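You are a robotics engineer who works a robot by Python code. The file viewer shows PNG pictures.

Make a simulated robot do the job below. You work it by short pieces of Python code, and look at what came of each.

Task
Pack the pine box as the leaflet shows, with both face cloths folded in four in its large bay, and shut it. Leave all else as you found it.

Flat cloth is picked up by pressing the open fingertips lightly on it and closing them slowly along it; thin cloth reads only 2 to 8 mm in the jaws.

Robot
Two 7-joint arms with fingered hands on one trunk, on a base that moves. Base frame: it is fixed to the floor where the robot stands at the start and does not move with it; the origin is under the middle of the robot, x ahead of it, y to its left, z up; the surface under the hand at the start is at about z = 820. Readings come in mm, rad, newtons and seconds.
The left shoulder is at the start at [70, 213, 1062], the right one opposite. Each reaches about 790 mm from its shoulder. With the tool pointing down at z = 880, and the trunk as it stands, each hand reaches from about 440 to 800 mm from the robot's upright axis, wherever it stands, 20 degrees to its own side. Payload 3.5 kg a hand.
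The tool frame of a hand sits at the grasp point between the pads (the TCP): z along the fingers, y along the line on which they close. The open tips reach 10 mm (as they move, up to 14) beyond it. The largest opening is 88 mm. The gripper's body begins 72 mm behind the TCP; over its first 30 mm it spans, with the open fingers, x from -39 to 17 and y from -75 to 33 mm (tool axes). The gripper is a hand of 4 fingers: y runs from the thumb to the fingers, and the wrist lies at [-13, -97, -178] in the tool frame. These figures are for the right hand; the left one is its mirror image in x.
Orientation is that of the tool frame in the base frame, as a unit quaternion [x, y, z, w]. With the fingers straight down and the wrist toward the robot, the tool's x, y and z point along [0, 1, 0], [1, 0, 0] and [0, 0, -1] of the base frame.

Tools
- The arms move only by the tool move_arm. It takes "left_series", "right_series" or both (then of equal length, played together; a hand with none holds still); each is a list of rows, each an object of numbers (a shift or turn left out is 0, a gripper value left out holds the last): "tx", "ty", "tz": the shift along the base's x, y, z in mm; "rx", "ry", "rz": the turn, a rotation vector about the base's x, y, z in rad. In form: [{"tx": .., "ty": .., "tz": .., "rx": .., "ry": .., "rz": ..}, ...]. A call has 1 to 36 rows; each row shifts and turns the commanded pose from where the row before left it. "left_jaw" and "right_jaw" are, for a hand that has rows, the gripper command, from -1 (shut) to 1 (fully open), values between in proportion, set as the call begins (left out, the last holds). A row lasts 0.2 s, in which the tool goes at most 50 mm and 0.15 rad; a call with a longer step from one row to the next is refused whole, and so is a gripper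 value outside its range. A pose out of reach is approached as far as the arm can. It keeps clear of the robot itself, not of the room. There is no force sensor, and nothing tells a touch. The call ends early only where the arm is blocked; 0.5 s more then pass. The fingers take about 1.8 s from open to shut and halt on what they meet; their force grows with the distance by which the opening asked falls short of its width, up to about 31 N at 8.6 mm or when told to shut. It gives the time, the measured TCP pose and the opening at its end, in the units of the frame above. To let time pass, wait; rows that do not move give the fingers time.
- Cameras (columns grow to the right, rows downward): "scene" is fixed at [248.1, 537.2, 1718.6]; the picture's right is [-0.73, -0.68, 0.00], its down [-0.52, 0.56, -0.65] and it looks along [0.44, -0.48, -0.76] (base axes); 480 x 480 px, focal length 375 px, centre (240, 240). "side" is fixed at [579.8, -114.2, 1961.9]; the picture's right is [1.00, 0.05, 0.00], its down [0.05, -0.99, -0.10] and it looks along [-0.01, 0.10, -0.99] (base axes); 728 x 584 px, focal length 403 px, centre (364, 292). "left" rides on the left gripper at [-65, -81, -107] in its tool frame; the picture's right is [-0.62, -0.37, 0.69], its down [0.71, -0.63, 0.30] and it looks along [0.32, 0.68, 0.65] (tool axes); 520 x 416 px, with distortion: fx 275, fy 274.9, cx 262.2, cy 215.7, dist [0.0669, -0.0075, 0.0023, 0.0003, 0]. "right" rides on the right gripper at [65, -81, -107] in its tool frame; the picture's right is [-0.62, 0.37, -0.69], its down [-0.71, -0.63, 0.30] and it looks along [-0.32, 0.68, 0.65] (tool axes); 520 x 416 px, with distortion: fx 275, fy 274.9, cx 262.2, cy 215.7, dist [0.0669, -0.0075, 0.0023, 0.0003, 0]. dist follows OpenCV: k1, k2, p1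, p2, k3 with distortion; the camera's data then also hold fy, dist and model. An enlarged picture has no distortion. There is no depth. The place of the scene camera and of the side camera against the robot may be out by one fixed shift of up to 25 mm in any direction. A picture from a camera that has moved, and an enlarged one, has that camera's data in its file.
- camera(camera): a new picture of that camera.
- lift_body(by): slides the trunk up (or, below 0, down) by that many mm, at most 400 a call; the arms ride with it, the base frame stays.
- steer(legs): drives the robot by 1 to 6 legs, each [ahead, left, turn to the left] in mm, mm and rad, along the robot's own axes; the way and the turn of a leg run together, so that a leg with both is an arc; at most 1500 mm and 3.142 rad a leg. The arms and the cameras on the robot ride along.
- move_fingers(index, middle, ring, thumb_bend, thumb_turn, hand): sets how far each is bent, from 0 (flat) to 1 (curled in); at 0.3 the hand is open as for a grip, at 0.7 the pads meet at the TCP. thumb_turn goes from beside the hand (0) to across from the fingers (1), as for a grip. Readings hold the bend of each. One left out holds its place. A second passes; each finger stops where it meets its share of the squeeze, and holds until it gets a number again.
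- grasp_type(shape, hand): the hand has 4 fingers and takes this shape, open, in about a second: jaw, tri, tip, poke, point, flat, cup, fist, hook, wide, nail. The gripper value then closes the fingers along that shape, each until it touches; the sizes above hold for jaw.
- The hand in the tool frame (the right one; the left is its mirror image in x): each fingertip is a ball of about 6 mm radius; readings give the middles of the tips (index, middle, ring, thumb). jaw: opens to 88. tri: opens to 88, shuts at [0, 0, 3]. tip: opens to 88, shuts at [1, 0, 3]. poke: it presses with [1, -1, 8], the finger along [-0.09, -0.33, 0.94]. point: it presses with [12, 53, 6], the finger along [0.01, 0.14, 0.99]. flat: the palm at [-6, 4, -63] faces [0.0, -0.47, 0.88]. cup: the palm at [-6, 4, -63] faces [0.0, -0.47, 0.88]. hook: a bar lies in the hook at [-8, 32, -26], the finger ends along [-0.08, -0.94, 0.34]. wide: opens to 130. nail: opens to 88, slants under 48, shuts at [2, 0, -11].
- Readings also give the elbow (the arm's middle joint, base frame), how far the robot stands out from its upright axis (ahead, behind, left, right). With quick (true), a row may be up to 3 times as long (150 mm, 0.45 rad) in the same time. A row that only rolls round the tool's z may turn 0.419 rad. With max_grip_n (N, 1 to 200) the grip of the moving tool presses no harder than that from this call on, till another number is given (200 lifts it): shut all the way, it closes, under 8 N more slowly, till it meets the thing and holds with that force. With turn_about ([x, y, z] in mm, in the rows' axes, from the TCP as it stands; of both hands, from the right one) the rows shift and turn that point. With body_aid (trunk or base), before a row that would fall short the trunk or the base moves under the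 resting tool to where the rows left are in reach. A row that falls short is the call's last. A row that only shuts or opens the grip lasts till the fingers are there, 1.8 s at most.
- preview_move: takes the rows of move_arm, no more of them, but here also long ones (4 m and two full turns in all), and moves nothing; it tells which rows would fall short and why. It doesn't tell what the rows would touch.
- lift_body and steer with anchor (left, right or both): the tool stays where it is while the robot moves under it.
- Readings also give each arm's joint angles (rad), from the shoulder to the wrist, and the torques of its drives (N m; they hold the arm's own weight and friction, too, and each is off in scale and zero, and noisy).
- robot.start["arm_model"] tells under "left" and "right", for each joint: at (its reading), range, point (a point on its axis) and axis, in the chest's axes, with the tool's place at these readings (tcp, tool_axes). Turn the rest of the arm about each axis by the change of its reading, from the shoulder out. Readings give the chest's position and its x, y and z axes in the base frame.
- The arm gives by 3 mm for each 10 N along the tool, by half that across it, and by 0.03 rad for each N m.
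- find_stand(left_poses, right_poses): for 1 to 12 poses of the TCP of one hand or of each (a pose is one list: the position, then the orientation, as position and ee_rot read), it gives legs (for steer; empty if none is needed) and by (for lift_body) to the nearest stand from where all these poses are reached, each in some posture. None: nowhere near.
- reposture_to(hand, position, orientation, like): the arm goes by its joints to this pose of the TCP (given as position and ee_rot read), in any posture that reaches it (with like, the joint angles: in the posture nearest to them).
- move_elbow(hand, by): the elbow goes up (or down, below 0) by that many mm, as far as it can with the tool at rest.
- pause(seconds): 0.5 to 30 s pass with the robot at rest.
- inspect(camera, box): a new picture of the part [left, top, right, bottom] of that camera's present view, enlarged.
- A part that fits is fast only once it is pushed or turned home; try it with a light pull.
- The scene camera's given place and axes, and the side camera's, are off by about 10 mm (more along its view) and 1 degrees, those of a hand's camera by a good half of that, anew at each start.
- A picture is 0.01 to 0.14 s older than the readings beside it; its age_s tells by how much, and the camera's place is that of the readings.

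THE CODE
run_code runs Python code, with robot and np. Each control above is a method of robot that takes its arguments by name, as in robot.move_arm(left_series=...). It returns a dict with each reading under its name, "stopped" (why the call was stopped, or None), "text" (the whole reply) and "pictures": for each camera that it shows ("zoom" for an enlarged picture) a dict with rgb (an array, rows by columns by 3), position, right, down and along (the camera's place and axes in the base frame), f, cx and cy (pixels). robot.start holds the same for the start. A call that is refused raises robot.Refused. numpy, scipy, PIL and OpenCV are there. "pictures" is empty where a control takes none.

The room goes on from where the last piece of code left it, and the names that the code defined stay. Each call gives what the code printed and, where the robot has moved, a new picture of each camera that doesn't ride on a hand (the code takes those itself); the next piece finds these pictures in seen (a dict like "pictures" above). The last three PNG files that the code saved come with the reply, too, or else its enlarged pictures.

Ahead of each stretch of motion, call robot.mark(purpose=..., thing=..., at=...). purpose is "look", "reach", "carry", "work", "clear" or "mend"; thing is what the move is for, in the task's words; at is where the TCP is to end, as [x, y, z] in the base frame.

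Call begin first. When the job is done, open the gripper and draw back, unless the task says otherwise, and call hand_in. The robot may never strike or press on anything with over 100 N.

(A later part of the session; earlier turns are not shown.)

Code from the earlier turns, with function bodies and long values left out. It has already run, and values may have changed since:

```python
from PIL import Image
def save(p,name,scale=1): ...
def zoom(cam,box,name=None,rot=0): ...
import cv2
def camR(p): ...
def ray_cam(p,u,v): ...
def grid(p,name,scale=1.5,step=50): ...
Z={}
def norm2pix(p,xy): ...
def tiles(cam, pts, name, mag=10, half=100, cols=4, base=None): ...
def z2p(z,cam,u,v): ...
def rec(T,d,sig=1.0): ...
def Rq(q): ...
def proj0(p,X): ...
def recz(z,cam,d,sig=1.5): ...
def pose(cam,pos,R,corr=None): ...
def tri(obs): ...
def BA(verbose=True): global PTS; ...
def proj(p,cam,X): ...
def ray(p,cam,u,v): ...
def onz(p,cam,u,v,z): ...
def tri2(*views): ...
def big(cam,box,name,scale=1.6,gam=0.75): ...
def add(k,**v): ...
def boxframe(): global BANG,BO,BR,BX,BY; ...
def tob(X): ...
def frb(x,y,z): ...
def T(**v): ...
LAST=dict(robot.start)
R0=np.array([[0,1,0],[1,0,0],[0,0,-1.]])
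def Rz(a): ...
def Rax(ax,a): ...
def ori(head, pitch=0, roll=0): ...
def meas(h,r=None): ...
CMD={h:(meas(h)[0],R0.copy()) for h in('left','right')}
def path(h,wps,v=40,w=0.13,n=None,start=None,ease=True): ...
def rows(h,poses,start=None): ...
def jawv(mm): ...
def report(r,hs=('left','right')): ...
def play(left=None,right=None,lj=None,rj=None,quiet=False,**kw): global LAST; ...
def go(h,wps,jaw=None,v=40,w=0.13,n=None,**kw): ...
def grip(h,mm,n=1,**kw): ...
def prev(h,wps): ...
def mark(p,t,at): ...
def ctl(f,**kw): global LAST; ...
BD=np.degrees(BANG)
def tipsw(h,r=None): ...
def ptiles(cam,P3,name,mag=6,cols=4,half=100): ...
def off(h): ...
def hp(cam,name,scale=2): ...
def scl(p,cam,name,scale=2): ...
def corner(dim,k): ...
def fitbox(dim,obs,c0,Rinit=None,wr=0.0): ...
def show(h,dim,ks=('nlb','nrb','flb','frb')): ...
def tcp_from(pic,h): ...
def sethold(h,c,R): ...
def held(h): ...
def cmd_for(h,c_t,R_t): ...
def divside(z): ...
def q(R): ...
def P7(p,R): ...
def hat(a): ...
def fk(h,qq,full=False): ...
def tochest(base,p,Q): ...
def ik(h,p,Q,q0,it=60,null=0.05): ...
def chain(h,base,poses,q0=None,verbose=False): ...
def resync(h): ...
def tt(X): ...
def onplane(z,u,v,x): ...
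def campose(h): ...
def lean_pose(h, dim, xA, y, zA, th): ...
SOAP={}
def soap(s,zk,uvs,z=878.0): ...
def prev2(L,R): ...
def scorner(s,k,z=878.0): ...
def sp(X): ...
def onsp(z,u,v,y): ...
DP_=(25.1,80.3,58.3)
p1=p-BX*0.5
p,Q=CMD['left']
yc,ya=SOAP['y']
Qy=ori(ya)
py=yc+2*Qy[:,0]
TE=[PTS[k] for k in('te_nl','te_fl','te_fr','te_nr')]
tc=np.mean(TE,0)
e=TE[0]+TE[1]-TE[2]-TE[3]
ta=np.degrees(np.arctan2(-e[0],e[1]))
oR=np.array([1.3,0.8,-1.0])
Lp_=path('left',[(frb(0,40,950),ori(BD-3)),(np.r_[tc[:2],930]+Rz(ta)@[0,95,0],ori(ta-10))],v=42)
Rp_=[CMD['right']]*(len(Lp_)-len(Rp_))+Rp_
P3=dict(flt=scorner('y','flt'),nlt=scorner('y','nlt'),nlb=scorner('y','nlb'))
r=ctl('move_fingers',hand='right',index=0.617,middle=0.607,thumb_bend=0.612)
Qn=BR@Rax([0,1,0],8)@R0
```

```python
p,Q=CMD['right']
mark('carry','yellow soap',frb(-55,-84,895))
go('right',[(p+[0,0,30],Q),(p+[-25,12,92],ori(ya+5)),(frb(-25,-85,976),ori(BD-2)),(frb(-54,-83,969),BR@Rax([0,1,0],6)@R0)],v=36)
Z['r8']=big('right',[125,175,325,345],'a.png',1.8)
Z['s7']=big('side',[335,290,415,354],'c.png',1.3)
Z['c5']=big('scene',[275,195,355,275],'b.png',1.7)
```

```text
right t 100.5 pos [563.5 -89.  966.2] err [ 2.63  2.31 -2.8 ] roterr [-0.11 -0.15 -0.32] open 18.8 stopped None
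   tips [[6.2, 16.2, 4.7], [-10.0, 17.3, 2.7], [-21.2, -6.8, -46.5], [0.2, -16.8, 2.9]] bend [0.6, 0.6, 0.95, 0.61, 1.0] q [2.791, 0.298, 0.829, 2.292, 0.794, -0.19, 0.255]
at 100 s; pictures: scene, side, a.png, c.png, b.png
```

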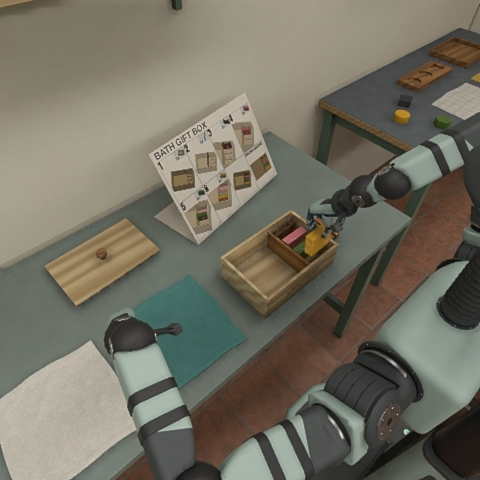

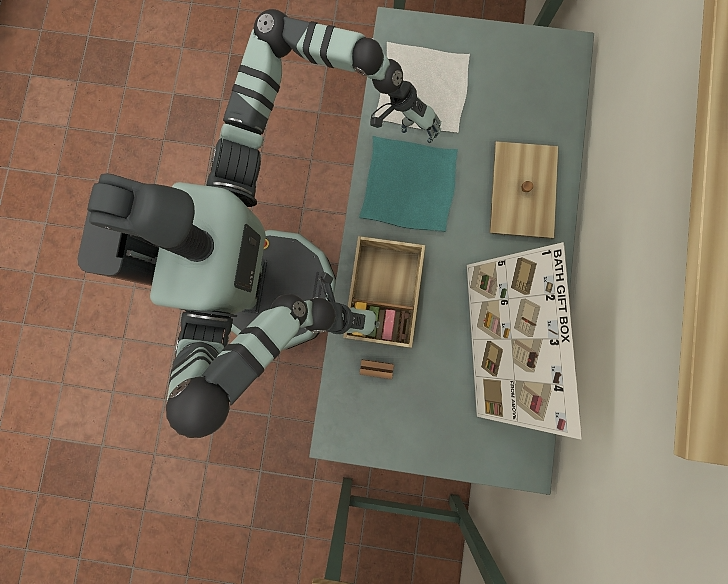

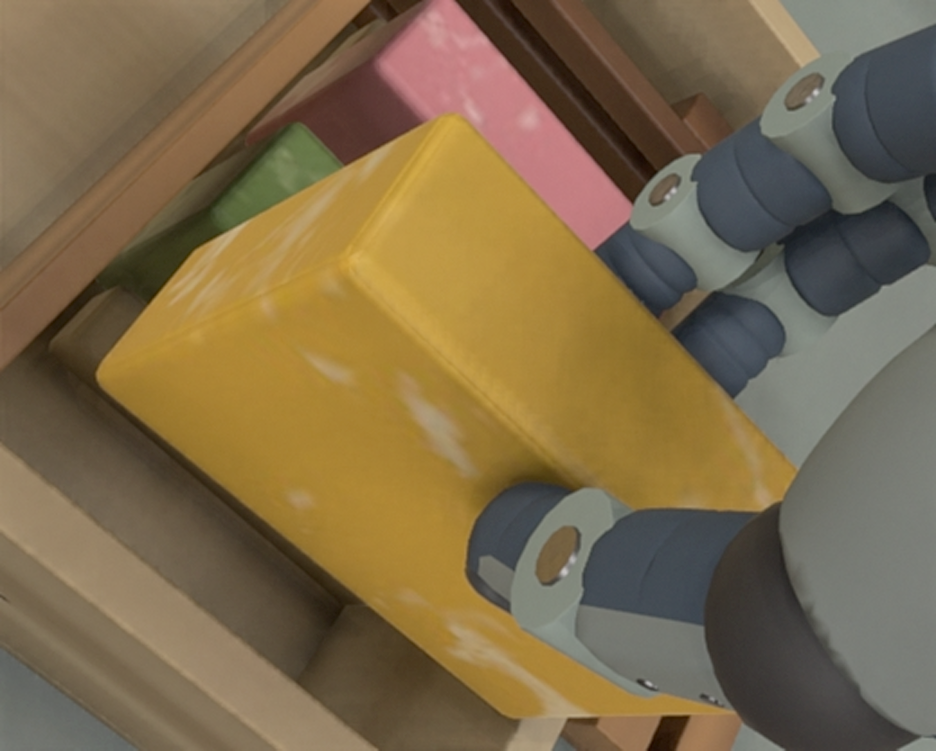

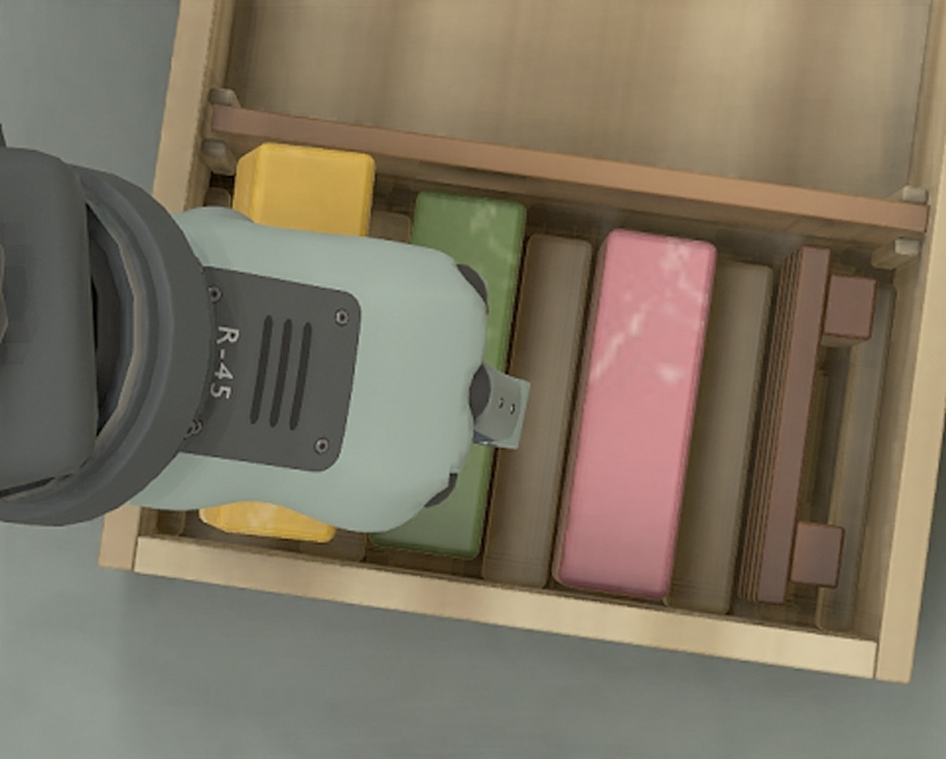

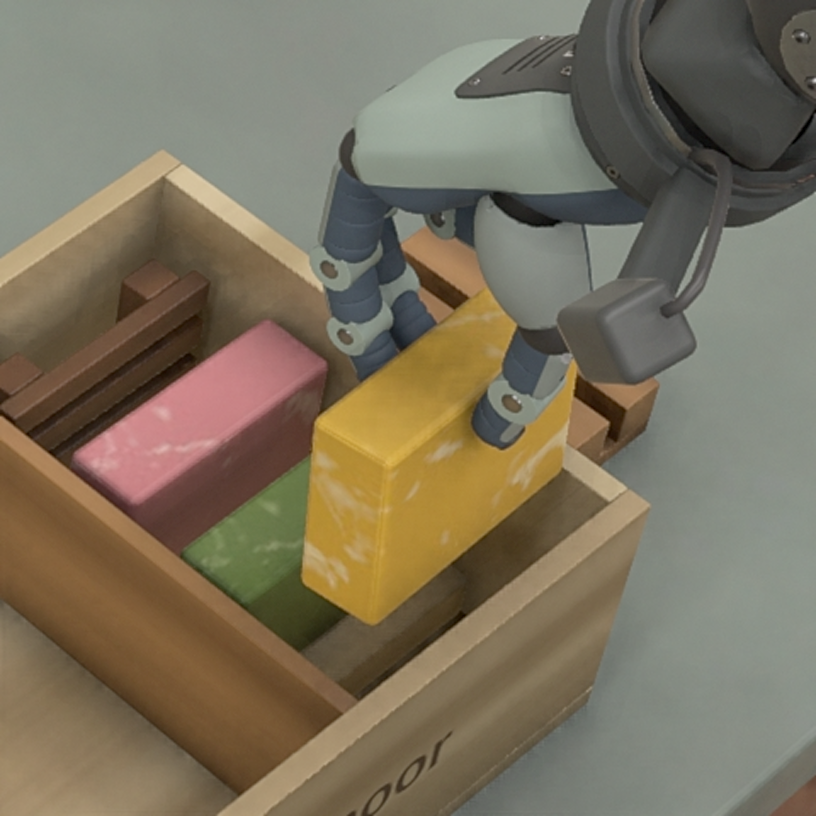

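```python
obs={'r8':dict(flt=(455,107),nlt=(348,258),nlb=(93,378),nrb=(507,718)),
's7':dict(nlt=(260,141),flt=(377,155),nlb=(236,160),frt=(333,544),nrb=(199,518)),
'c5':dict(flt=(314,423),nlt=(388,466),nlb=(375,627),flb=(301,582),nrb=(562,473))}
c,R=fitbox(DP_,obs,frb(-55,-83,942))
print(tob(CMD['right'][0]), DP_)
sethold('right',c,R); show('right',DP_)
for k in ('r8','s7','c5'):
    z=Z[k]; im=z['rgb'].copy()
    for kk in ('nlt','nrt','flt','frt','nlb','nrb','flb','frb'):
        u,v=proj(z,z['cam'],c+R@corner(DP_,kk)); cv2.circle(im,(int(u),int(v)),3,(255,0,0),-1); cv2.putText(im,kk,(int(u)+4,int(v)),0,0.5,(255,0,0),1)
    Image.fromarray(im).save(k+'_o.png')
```

```text
centre [560.29 -90.98 941.23] box [-54.6  -82.73 941.23] rot(box axes,deg) [0.88 6.48 2.1 ] res [0.94 0.27 0.07 0.76 0.75 0.43 1.13 0.71 0.43 0.66 1.04 0.93 0.83 0.48]
[-54. -83. 969.] (25.1, 80.3, 58.3)
held centre [-54.6  -82.73 941.23] rot [0.88 6.48 2.1 ] [[-71.8, -42.7, 914.4], [-68.9, -122.9, 913.0], [-46.9, -41.8, 911.6], [-44.0, -122.0, 910.2]]
at 100 s; pictures: r8_o.png, s7_o.png, c5_o.png
```

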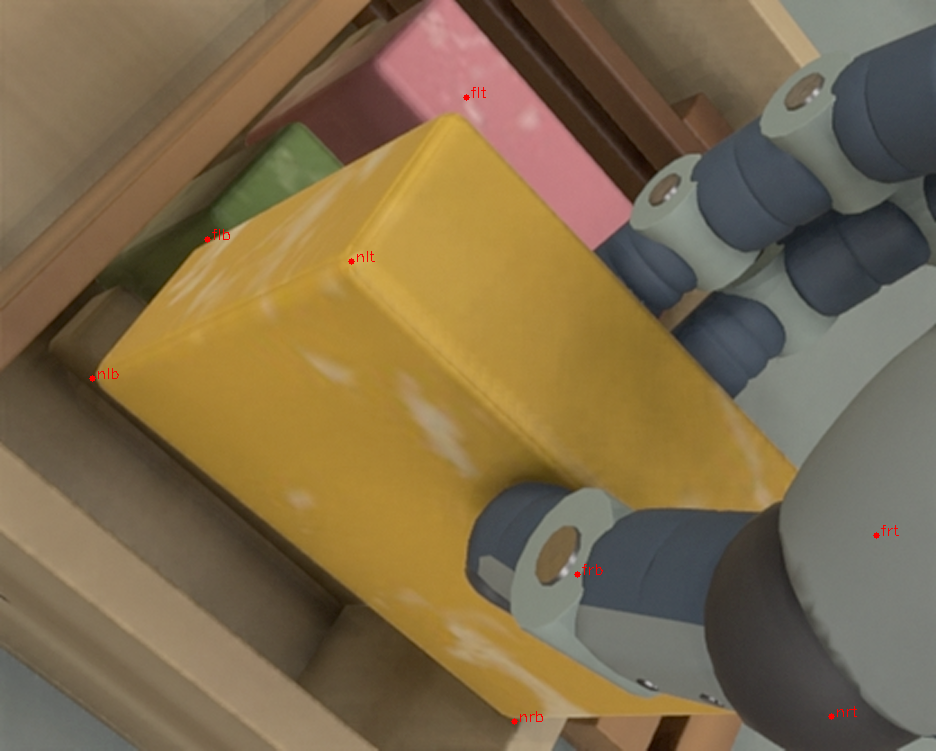

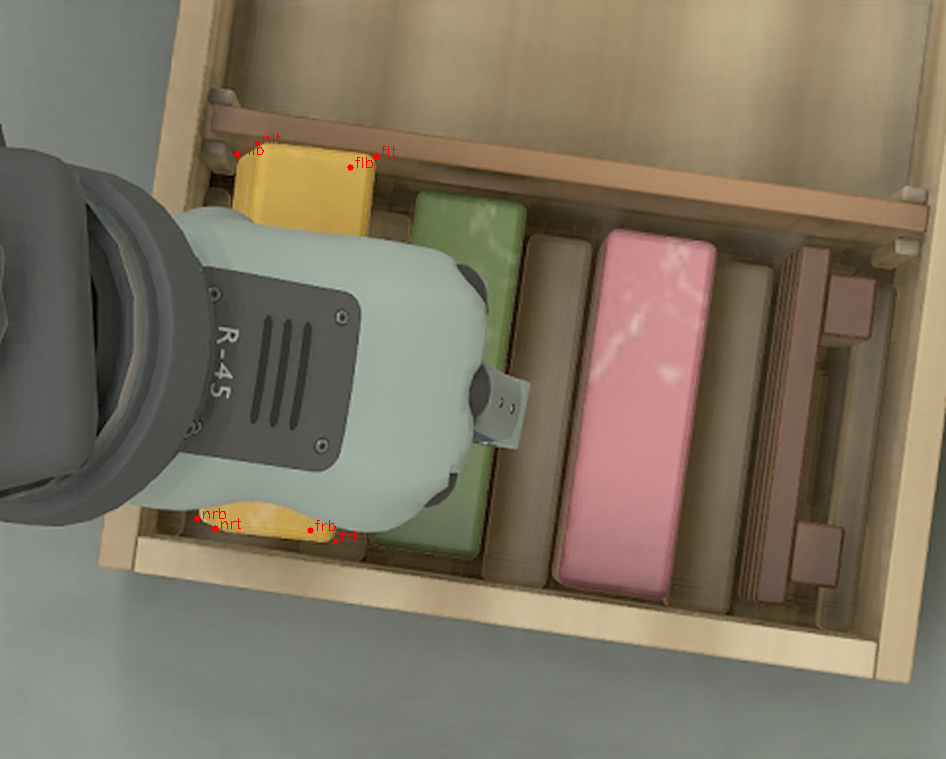

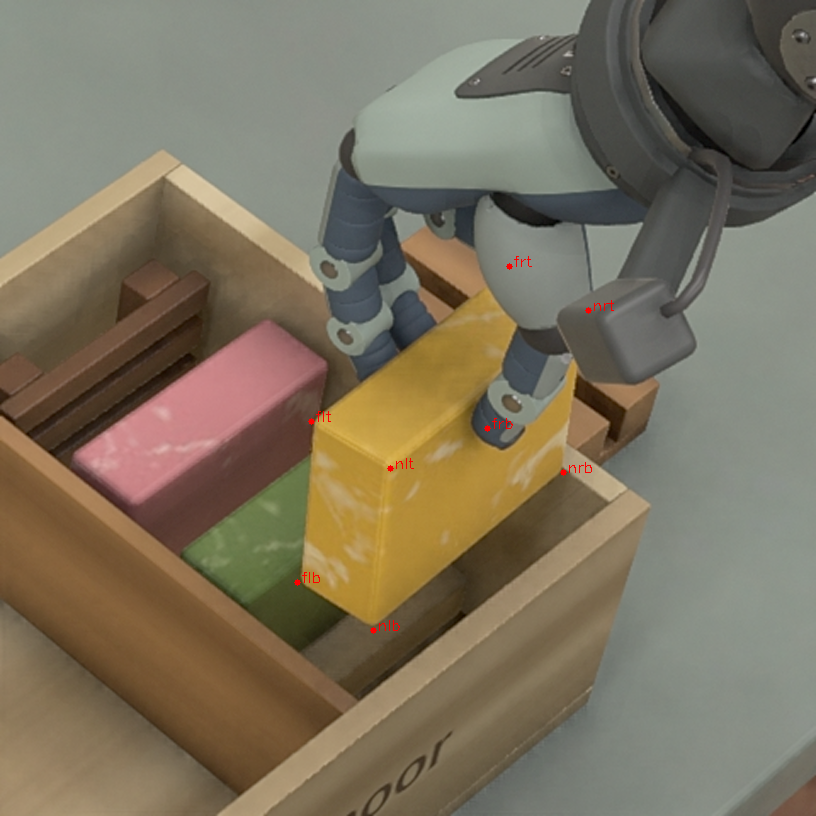

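```python
tgt=lean_pose('right',DP_,-49.5,-84,849,-6)
mid=lean_pose('right',DP_,-48.5,-84,906,-6)
print(tob(tgt[0]))
mark('carry','yellow soap',tgt[0])
go('right',[mid,tgt],v=16)
show('right',DP_)
Z['r1']=big('right',[130,120,400,336],'r1.png',1.8)
b=robot.camera(camera='side')['pictures']['side']
u,v=proj(b,'side',frb(-40,-84,890)); print(u,v)
Z['s1']=big('side',[int(u-35),int(v-30),int(u+40),int(v+30)],'s1.png',1.3)
b=robot.camera(camera='scene')['pictures']['scene']
u,v=proj(b,'scene',frb(-55,-70,900)); print(u,v)
Z['c1']=big('scene',[int(u-30),int(v-30),int(u+30),int(v+30)],'c1.png',1.7)
```

```text
[-58.57 -83.81 907.08]
right t 101.9 pos [558.2 -89.4 908.1] err [1.96 2.33 1.02] roterr [-0.25 -0.1   0.08] open 18.6 stopped None
   tips [[6.2, 16.2, 4.7], [-10.0, 17.3, 2.7], [-21.2, -6.8, -46.5], [0.2, -16.8, 2.9]] bend [0.6, 0.6, 0.95, 0.61, 1.0] q [2.618, 0.229, 0.843, 2.363, 0.853, 0.024, 0.387]
held centre [-58.93 -84.   879.3 ] rot [0. 6. 0.] [[-74.5, -43.9, 851.6], [-74.5, -124.2, 851.6], [-49.5, -43.9, 849.0], [-49.5, -124.2, 849.0]]
365.009193797442 320.71083265066846
312.8381835514471 251.18176880333772
at 102 s; pictures: scene, side, r1.png, s1.png, c1.png
```

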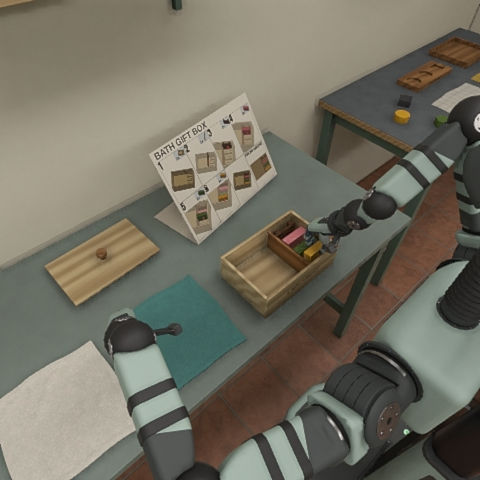

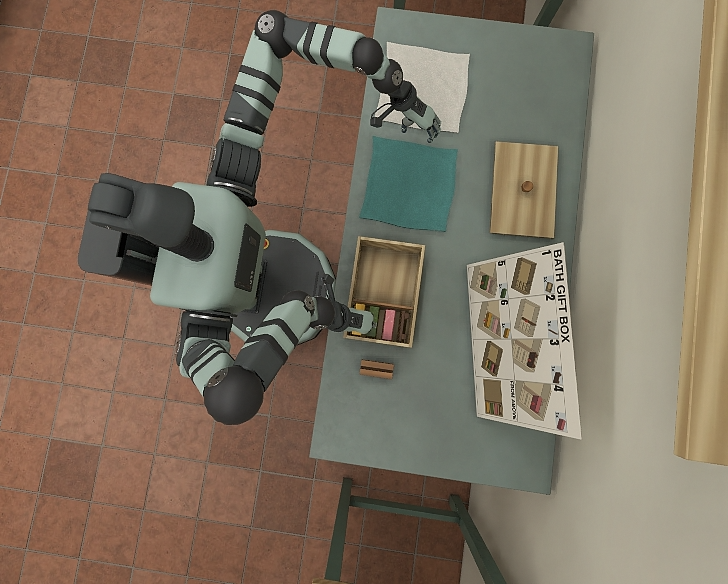

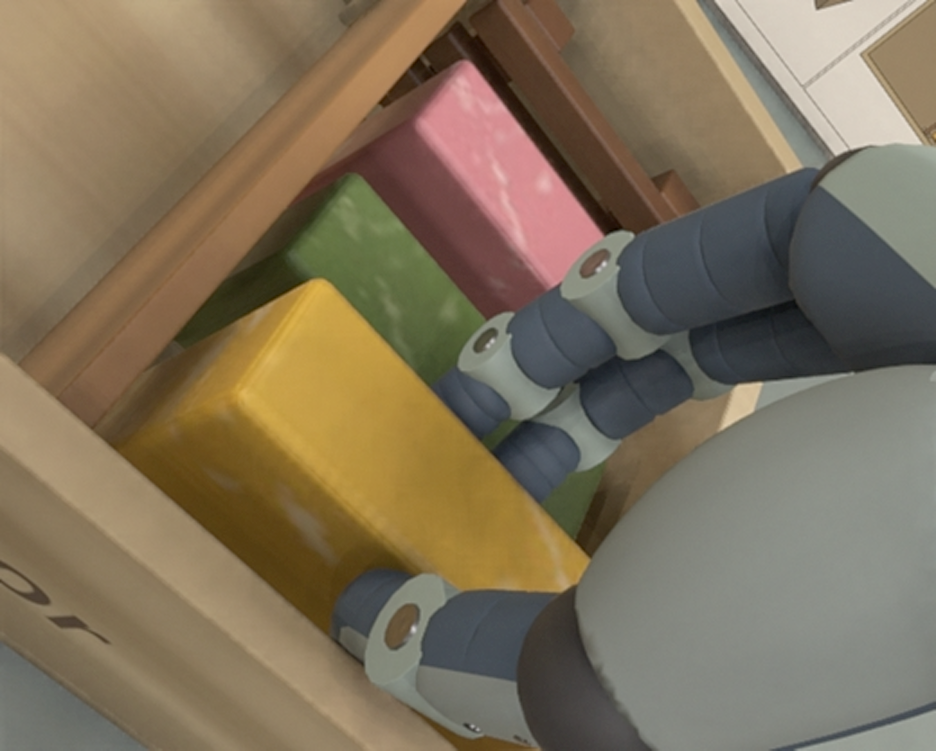

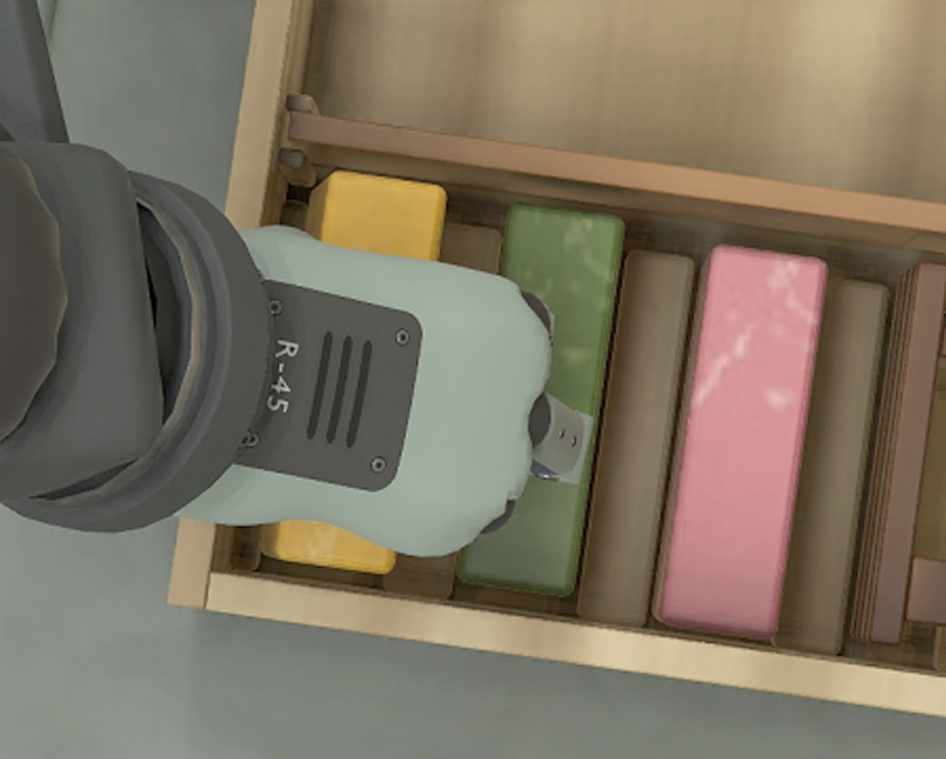

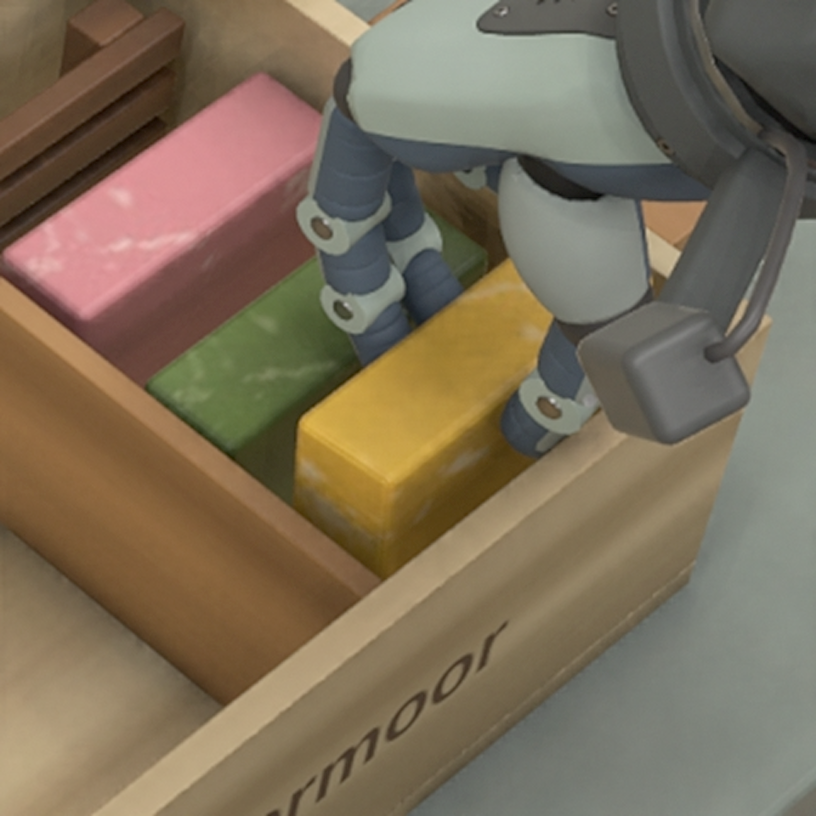

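```python
obs={'r1':dict(flt=(319,275),nlt=(243,395)),
's1':dict(nlt=(334,170),flt=(447,183),nlb=(309,196),frt=(394,575),nrb=(261,552),nrt=(278,562)),
'c1':dict(flt=(297,418),nlt=(388,479))}
c,R=fitbox(DP_,obs,frb(-59,-84,879),Rinit=held('right')[1],wr=20)
for k in ('s1','r1'):
    z=Z[k]; im=z['rgb'].copy()
    for kk in ('nlt','nrt','flt','frt','nlb','nrb','flb','frb'):
        u,v=proj(z,z['cam'],c+R@corner(DP_,kk)); cv2.circle(im,(int(u),int(v)),2,(255,0,0),-1); cv2.putText(im,kk,(int(u)+4,int(v)),0,0.4,(255,0,0),1)
    for x in (-74.9,-46.9):
        a=proj(z,z['cam'],frb(x,-128,842.5)); b=proj(z,z['cam'],frb(x,-43,842.5)); cv2.line(im,tuple(map(int,a)),tuple(map(int,b)),(0,255,255),1)
    Image.fromarray(im).save(k+'_o.png')
print([tob(c+R@corner(DP_,k)).round(1).tolist() for k in ('nlb','nrb','flb','frb')])
```

```text
centre [555.61 -91.57 882.19] box [-59.22 -83.7  882.19] rot(box axes,deg) [-0.68  6.18  0.59] res [1.64 0.81 0.97 1.05 1.65 0.8  0.64 0.97 0.53 1.27]
[[-75.3, -44.0, 854.1], [-74.4, -124.3, 855.0], [-50.3, -43.8, 851.4], [-49.4, -124.1, 852.3]]
at 102 s; pictures: s1_o.png, r1_o.png
```

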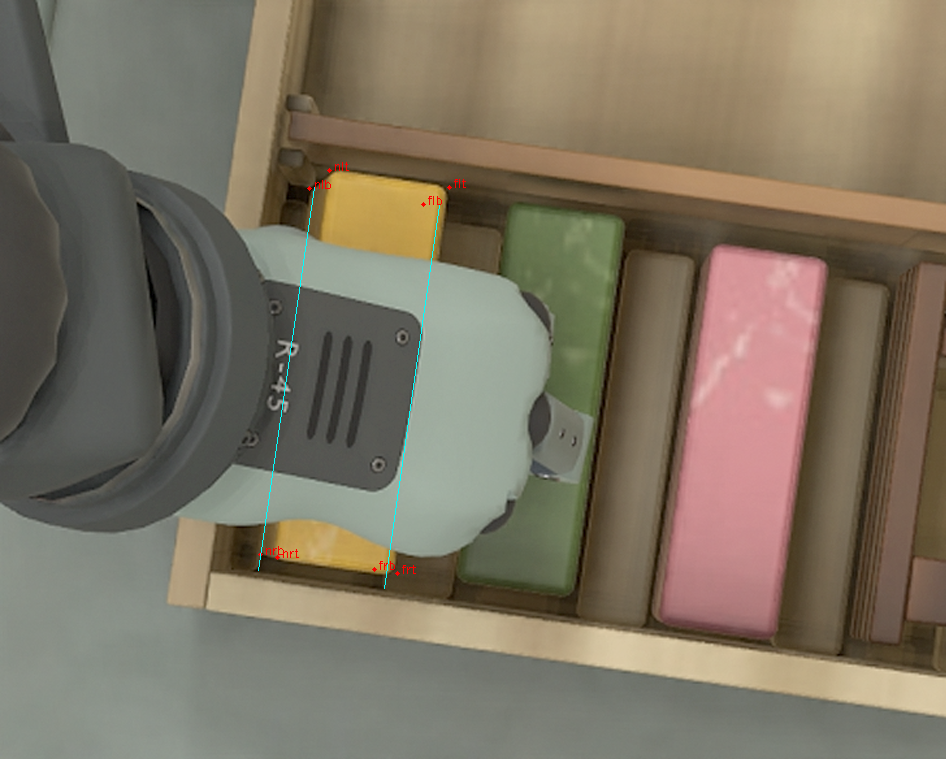

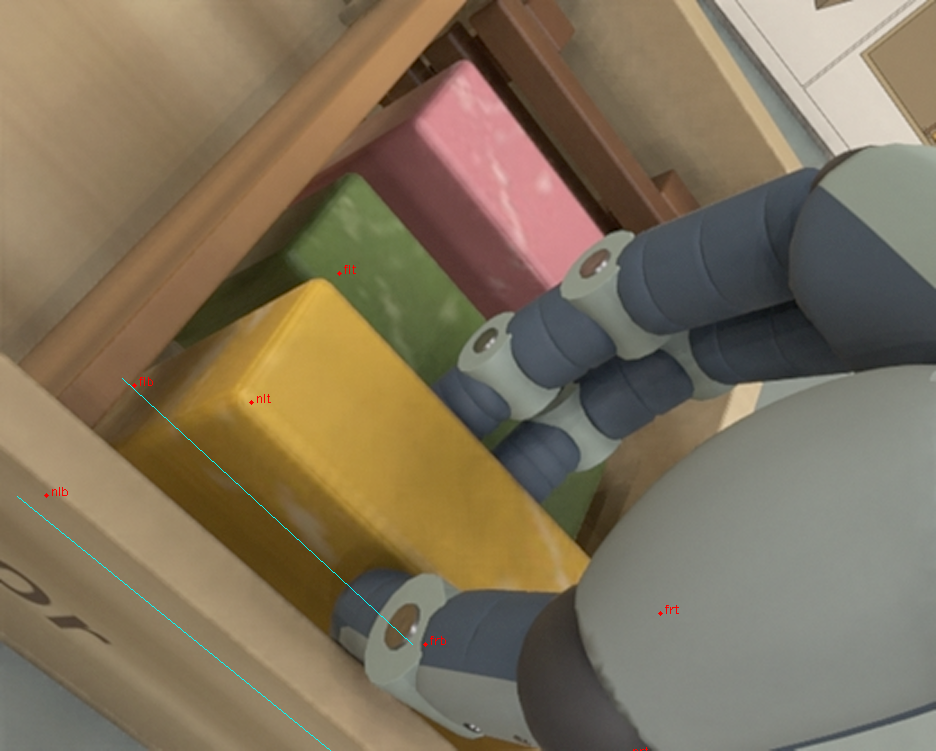

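```python
p0,Q0=CMD['right']
p1=p0+BX*1.8+[0,0,-6]; p2=p0+BX*2.0+[0,0,-13.5]
mark('carry','yellow soap',p2)
r=play(right=[(p0+BX*1.8+[0,0,-3],Q0),(p1,Q0),(p0+BX*1.9+[0,0,-9],Q0),(p0+BX*2+[0,0,-11.5],Q0),(p2,Q0)])
print(r.get('right_torques', [k for k in r.keys()]))
Z['r2']=big('right',[130,120,400,336],'r2.png',1.8)
Z['s2']=big('side',[330,290,405,350],'s2.png',1.3)
Z['c2']=big('scene',[282,221,342,281],'c2.png',1.7)
```

```text
right t 103.4 pos [562.3 -92.4 895.9] err [ 4.07 -0.5   2.32] roterr [-0.34 -0.18 -0.08] open 18.9 stopped None
   tips [[6.1, 14.9, 3.1], [-10.4, 15.3, 3.1], [-21.2, -6.8, -46.5], [-0.1, -18.3, 3.4]] bend [0.62, 0.61, 0.95, 0.61, 1.0] q [2.581, 0.22, 0.822, 2.351, 0.843, 0.063, 0.379]
['stopped', 'text', 'time', 'left_position', 'left_ee_rot', 'left_opening', 'left_shape', 'left_bend', 'left_fingertips', 'left_joint angles', 'left_joint torques', 'left_elbow', 'right_position', 'right_ee_rot', 'right_opening', 'right_shape', 'right_bend', 'right_fingertips', 'right_joint angles', 'right_joint torques', 'right_elbow', "right joints allow a turn about the tool's z of", 'trunk travel left (down, up)', 'robot x, y, heading', 'stands out', 'chest position', 'chest axes', 'pictures']
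at 103 s; pictures: scene, side, r2.png, s2.png, c2.png
```

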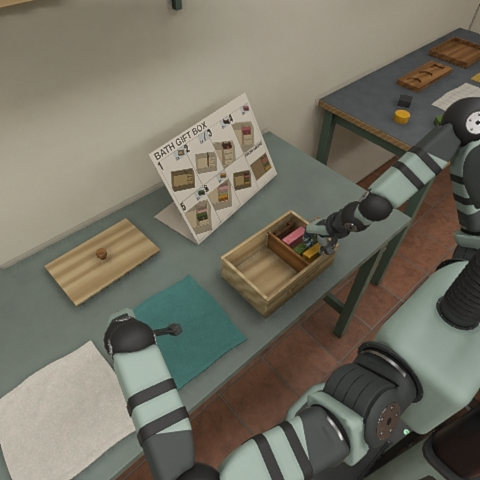

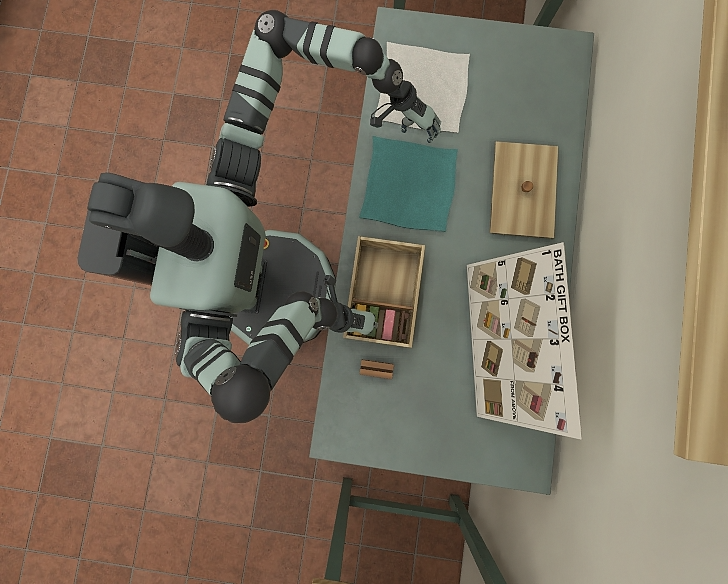

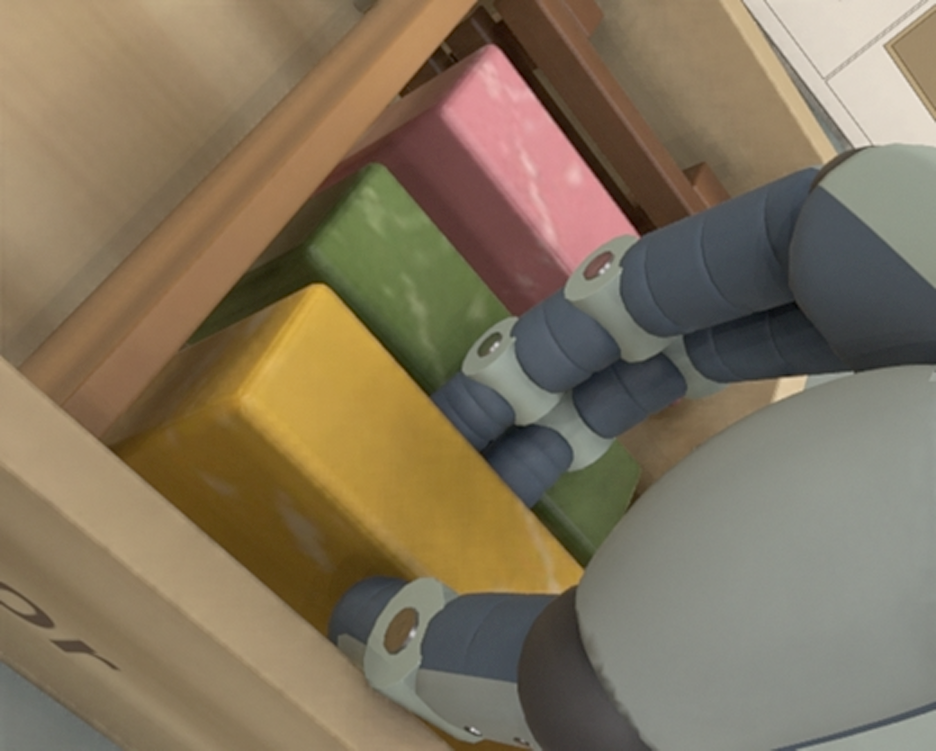

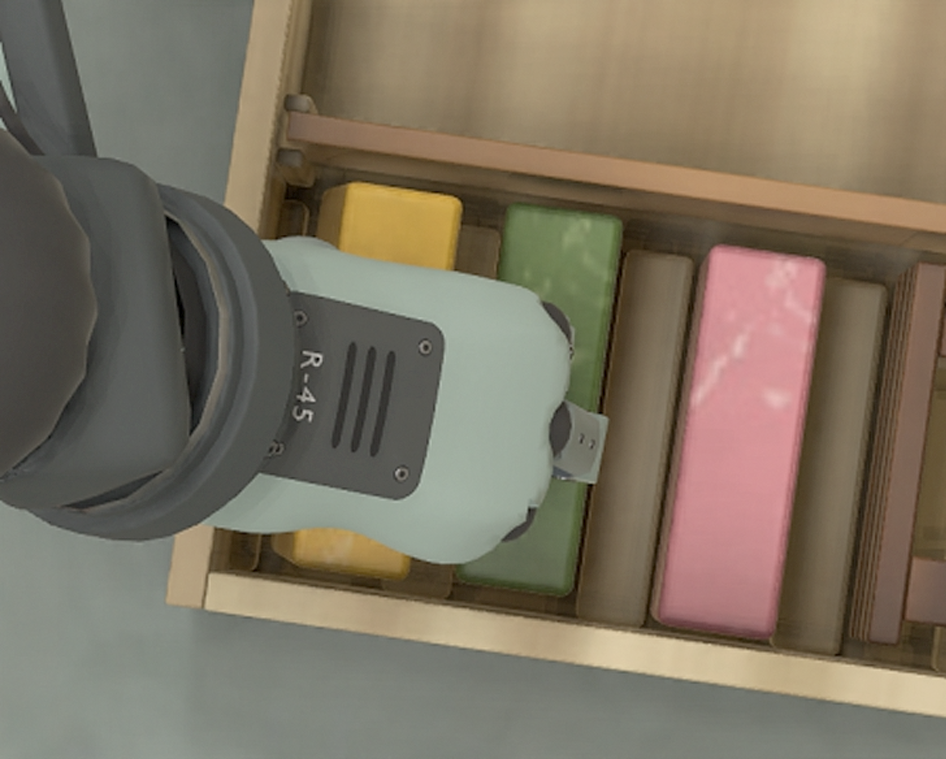

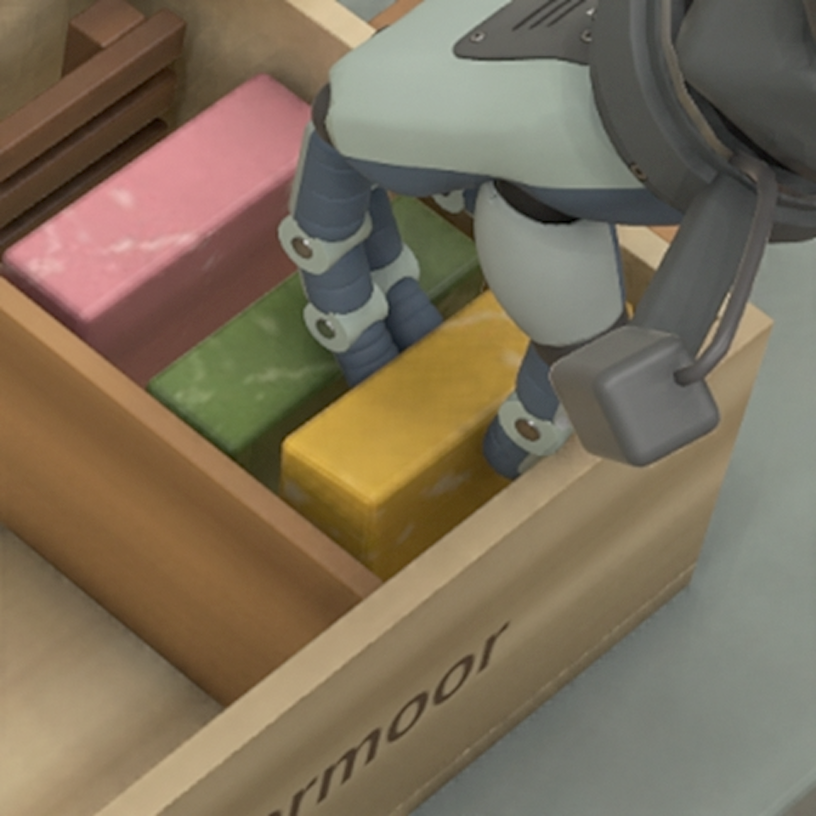

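```python
obs={'r2':dict(flt=(319,280),nlt=(243,401)),
's2':dict(nlt=(346,180),flt=(464,195),nlb=(319,205),frt=(408,580),nrb=(272,556),nrt=(293,568)),
'c2':dict(flt=(281,441),nlt=(373,501))}
c,R=fitbox(DP_,obs,frb(-59,-84,869),Rinit=held('right')[1],wr=20)
print([tob(c+R@corner(DP_,k)).round(1).tolist() for k in ('nlb','nrb','flb','frb')])
print('yellow flt',tob(T(s2=(464,195),c2=(281,441))[0]),'nlt',tob(T(s2=(346,180),c2=(373,501))[0]))
print('green flt',tob(T(s2=(624,215),c2=(147,383))[0]),'nlt',tob(T(s2=(506,202),c2=(232,450))[0]))
print('before: yellow flt',tob(T(s1=(447,183),c1=(297,418))[0]),'nlt',tob(T(s1=(334,170),c1=(388,479))[0]))
print(LAST['right_joint torques'])
```

```text
centre [557.98 -92.7  871.17] box [-56.76 -84.63 871.17] rot(box axes,deg) [-0.45  7.05  0.53] res [1.96 0.76 0.42 0.71 1.89 0.73 0.79 0.84 0.36 1.16]
[[-73.2, -44.8, 843.5], [-72.4, -125.1, 844.1], [-48.3, -44.6, 840.4], [-47.5, -124.9, 841.0]]
yellow flt [-41.26 -43.71 899.13] nlt [-65.51 -43.99 902.65]
green flt [ -7.5  -42.46 887.35] nlt [-31.82 -42.81 887.76]
before: yellow flt [-44.78 -42.4  910.74] nlt [-68.   -43.02 912.9 ]
[4.71, 1.25, 1.32, 0.41, -0.18, -0.84, -0.16]
at 103 s; pictures: none, as the robot has not moved
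```

```python
p0,Q0=CMD['right']
p2=p0-BX*1.2+[0,0,-3.5]
mark('carry','yellow soap',p2)
r=play(right=[(p0-BX*0.6+[0,0,-2],Q0),(p2,Q0)])
print(r['right_joint torques'])
if r['right_position'][2]-p2[2]<4.5:
    mark('clear','yellow soap',p2)
    r=ctl('move_fingers',hand='right',index=0.568,middle=0.562,thumb_bend=0.575)
Z['r2']=big('right',[130,120,400,336],'r2.png',1.8)
Z['s2']=big('side',[330,290,405,350],'s2.png',1.3)
Z['c2']=big('scene',[282,221,342,281],'c2.png',1.7)
```

```text
right t 104.3 pos [560.7 -90.7 895. ] err [3.66 1.1  4.92] roterr [-0.27 -0.26 -0.25] open 19.1 stopped None
   tips [[3.6, 16.8, 2.7], [-6.9, 16.6, 6.0], [-21.2, -6.8, -46.5], [-0.4, -17.0, 4.5]] bend [0.6, 0.6, 0.95, 0.67, 1.0] q [2.58, 0.215, 0.822, 2.356, 0.846, 0.068, 0.391]
[2.55, -0.48, 1.64, 1.63, -1.12, -1.13, -0.08]
at 104 s; pictures: scene, side, r2.png, s2.png, c2.png
```

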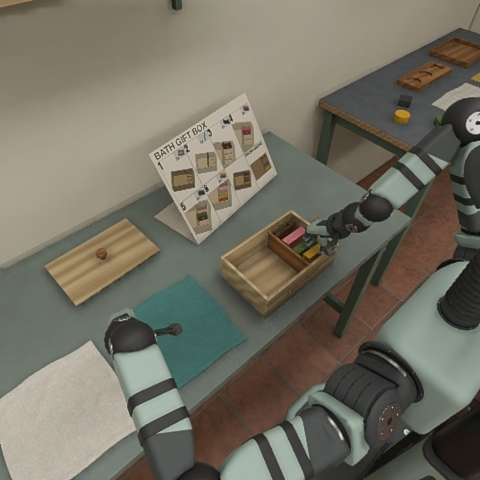

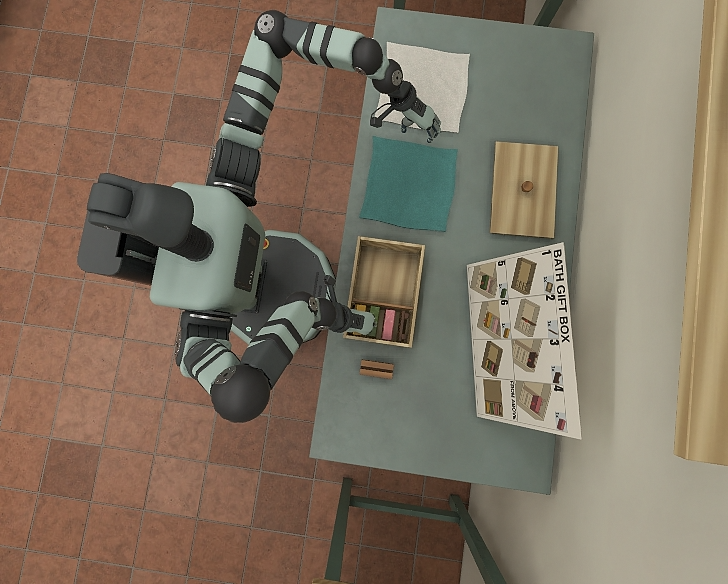

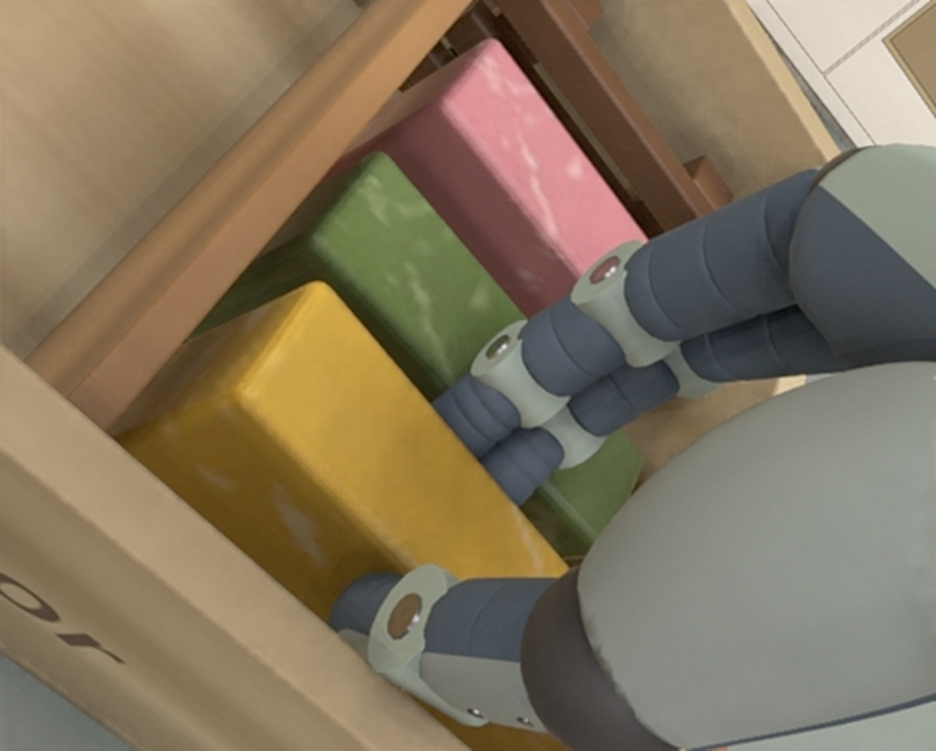

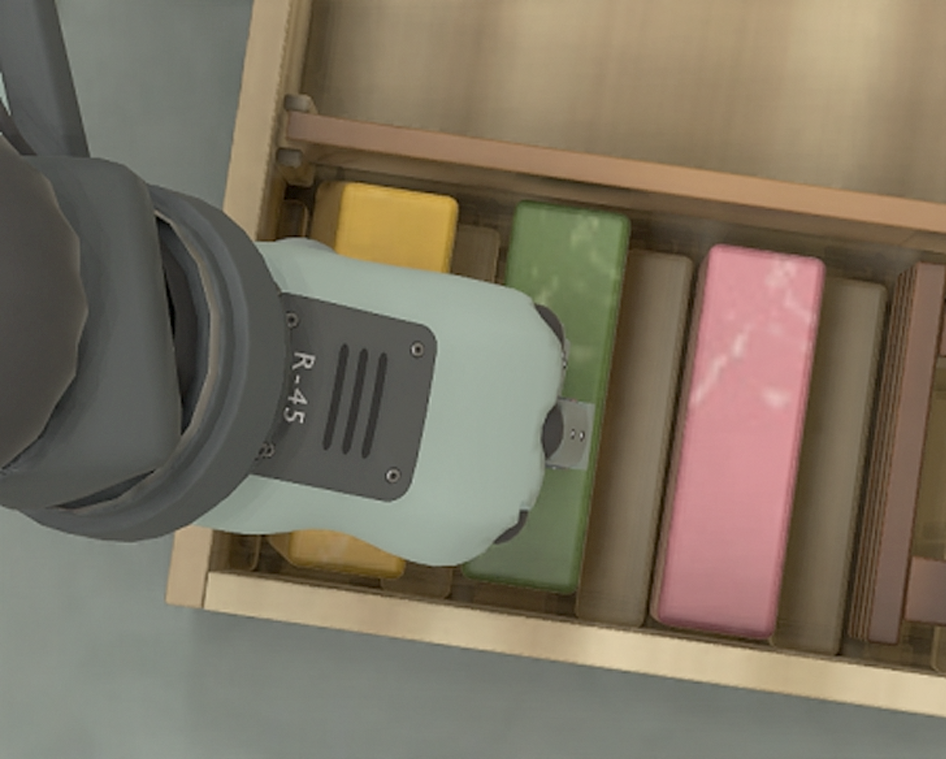

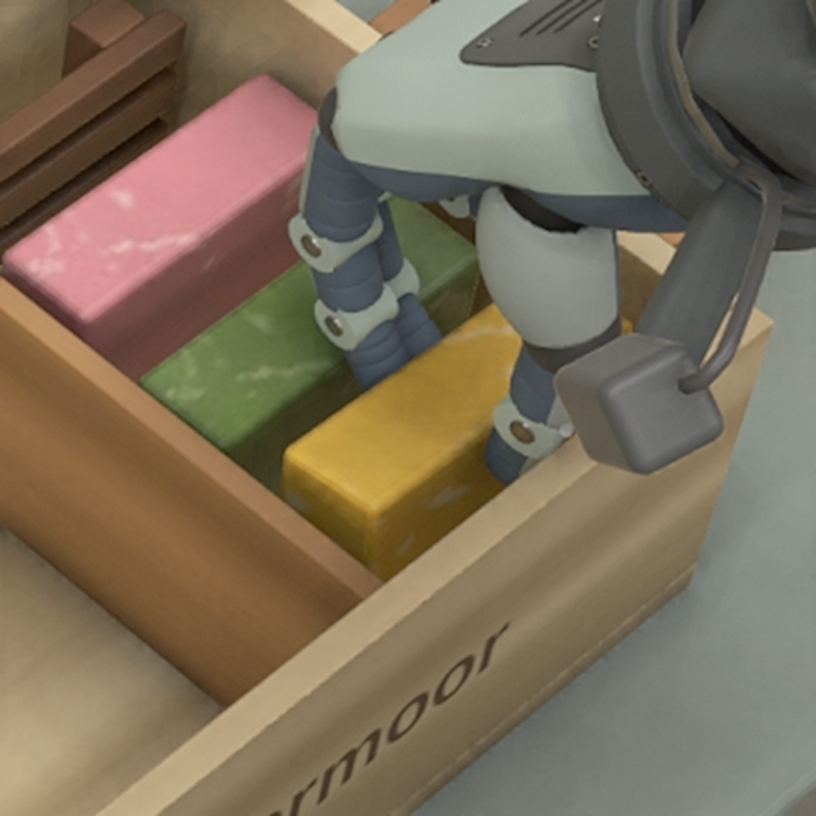

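```python
mark('clear','yellow soap',CMD['right'][0])
r=ctl('move_fingers',hand='right',index=0.56,middle=0.555,thumb_bend=0.585)
print(r['right_joint torques'])
Z['r2']=big('right',[130,120,400,336],'r2.png',1.8)
Z['s2']=big('side',[330,290,405,350],'s2.png',1.3)
Z['c2']=big('scene',[282,221,342,281],'c2.png',1.7)
```

```text
[0.26, -0.72, 1.64, 4.63, -1.89, -2.84, -0.31]
at 106 s; pictures: scene, side, r2.png, s2.png, c2.png
```

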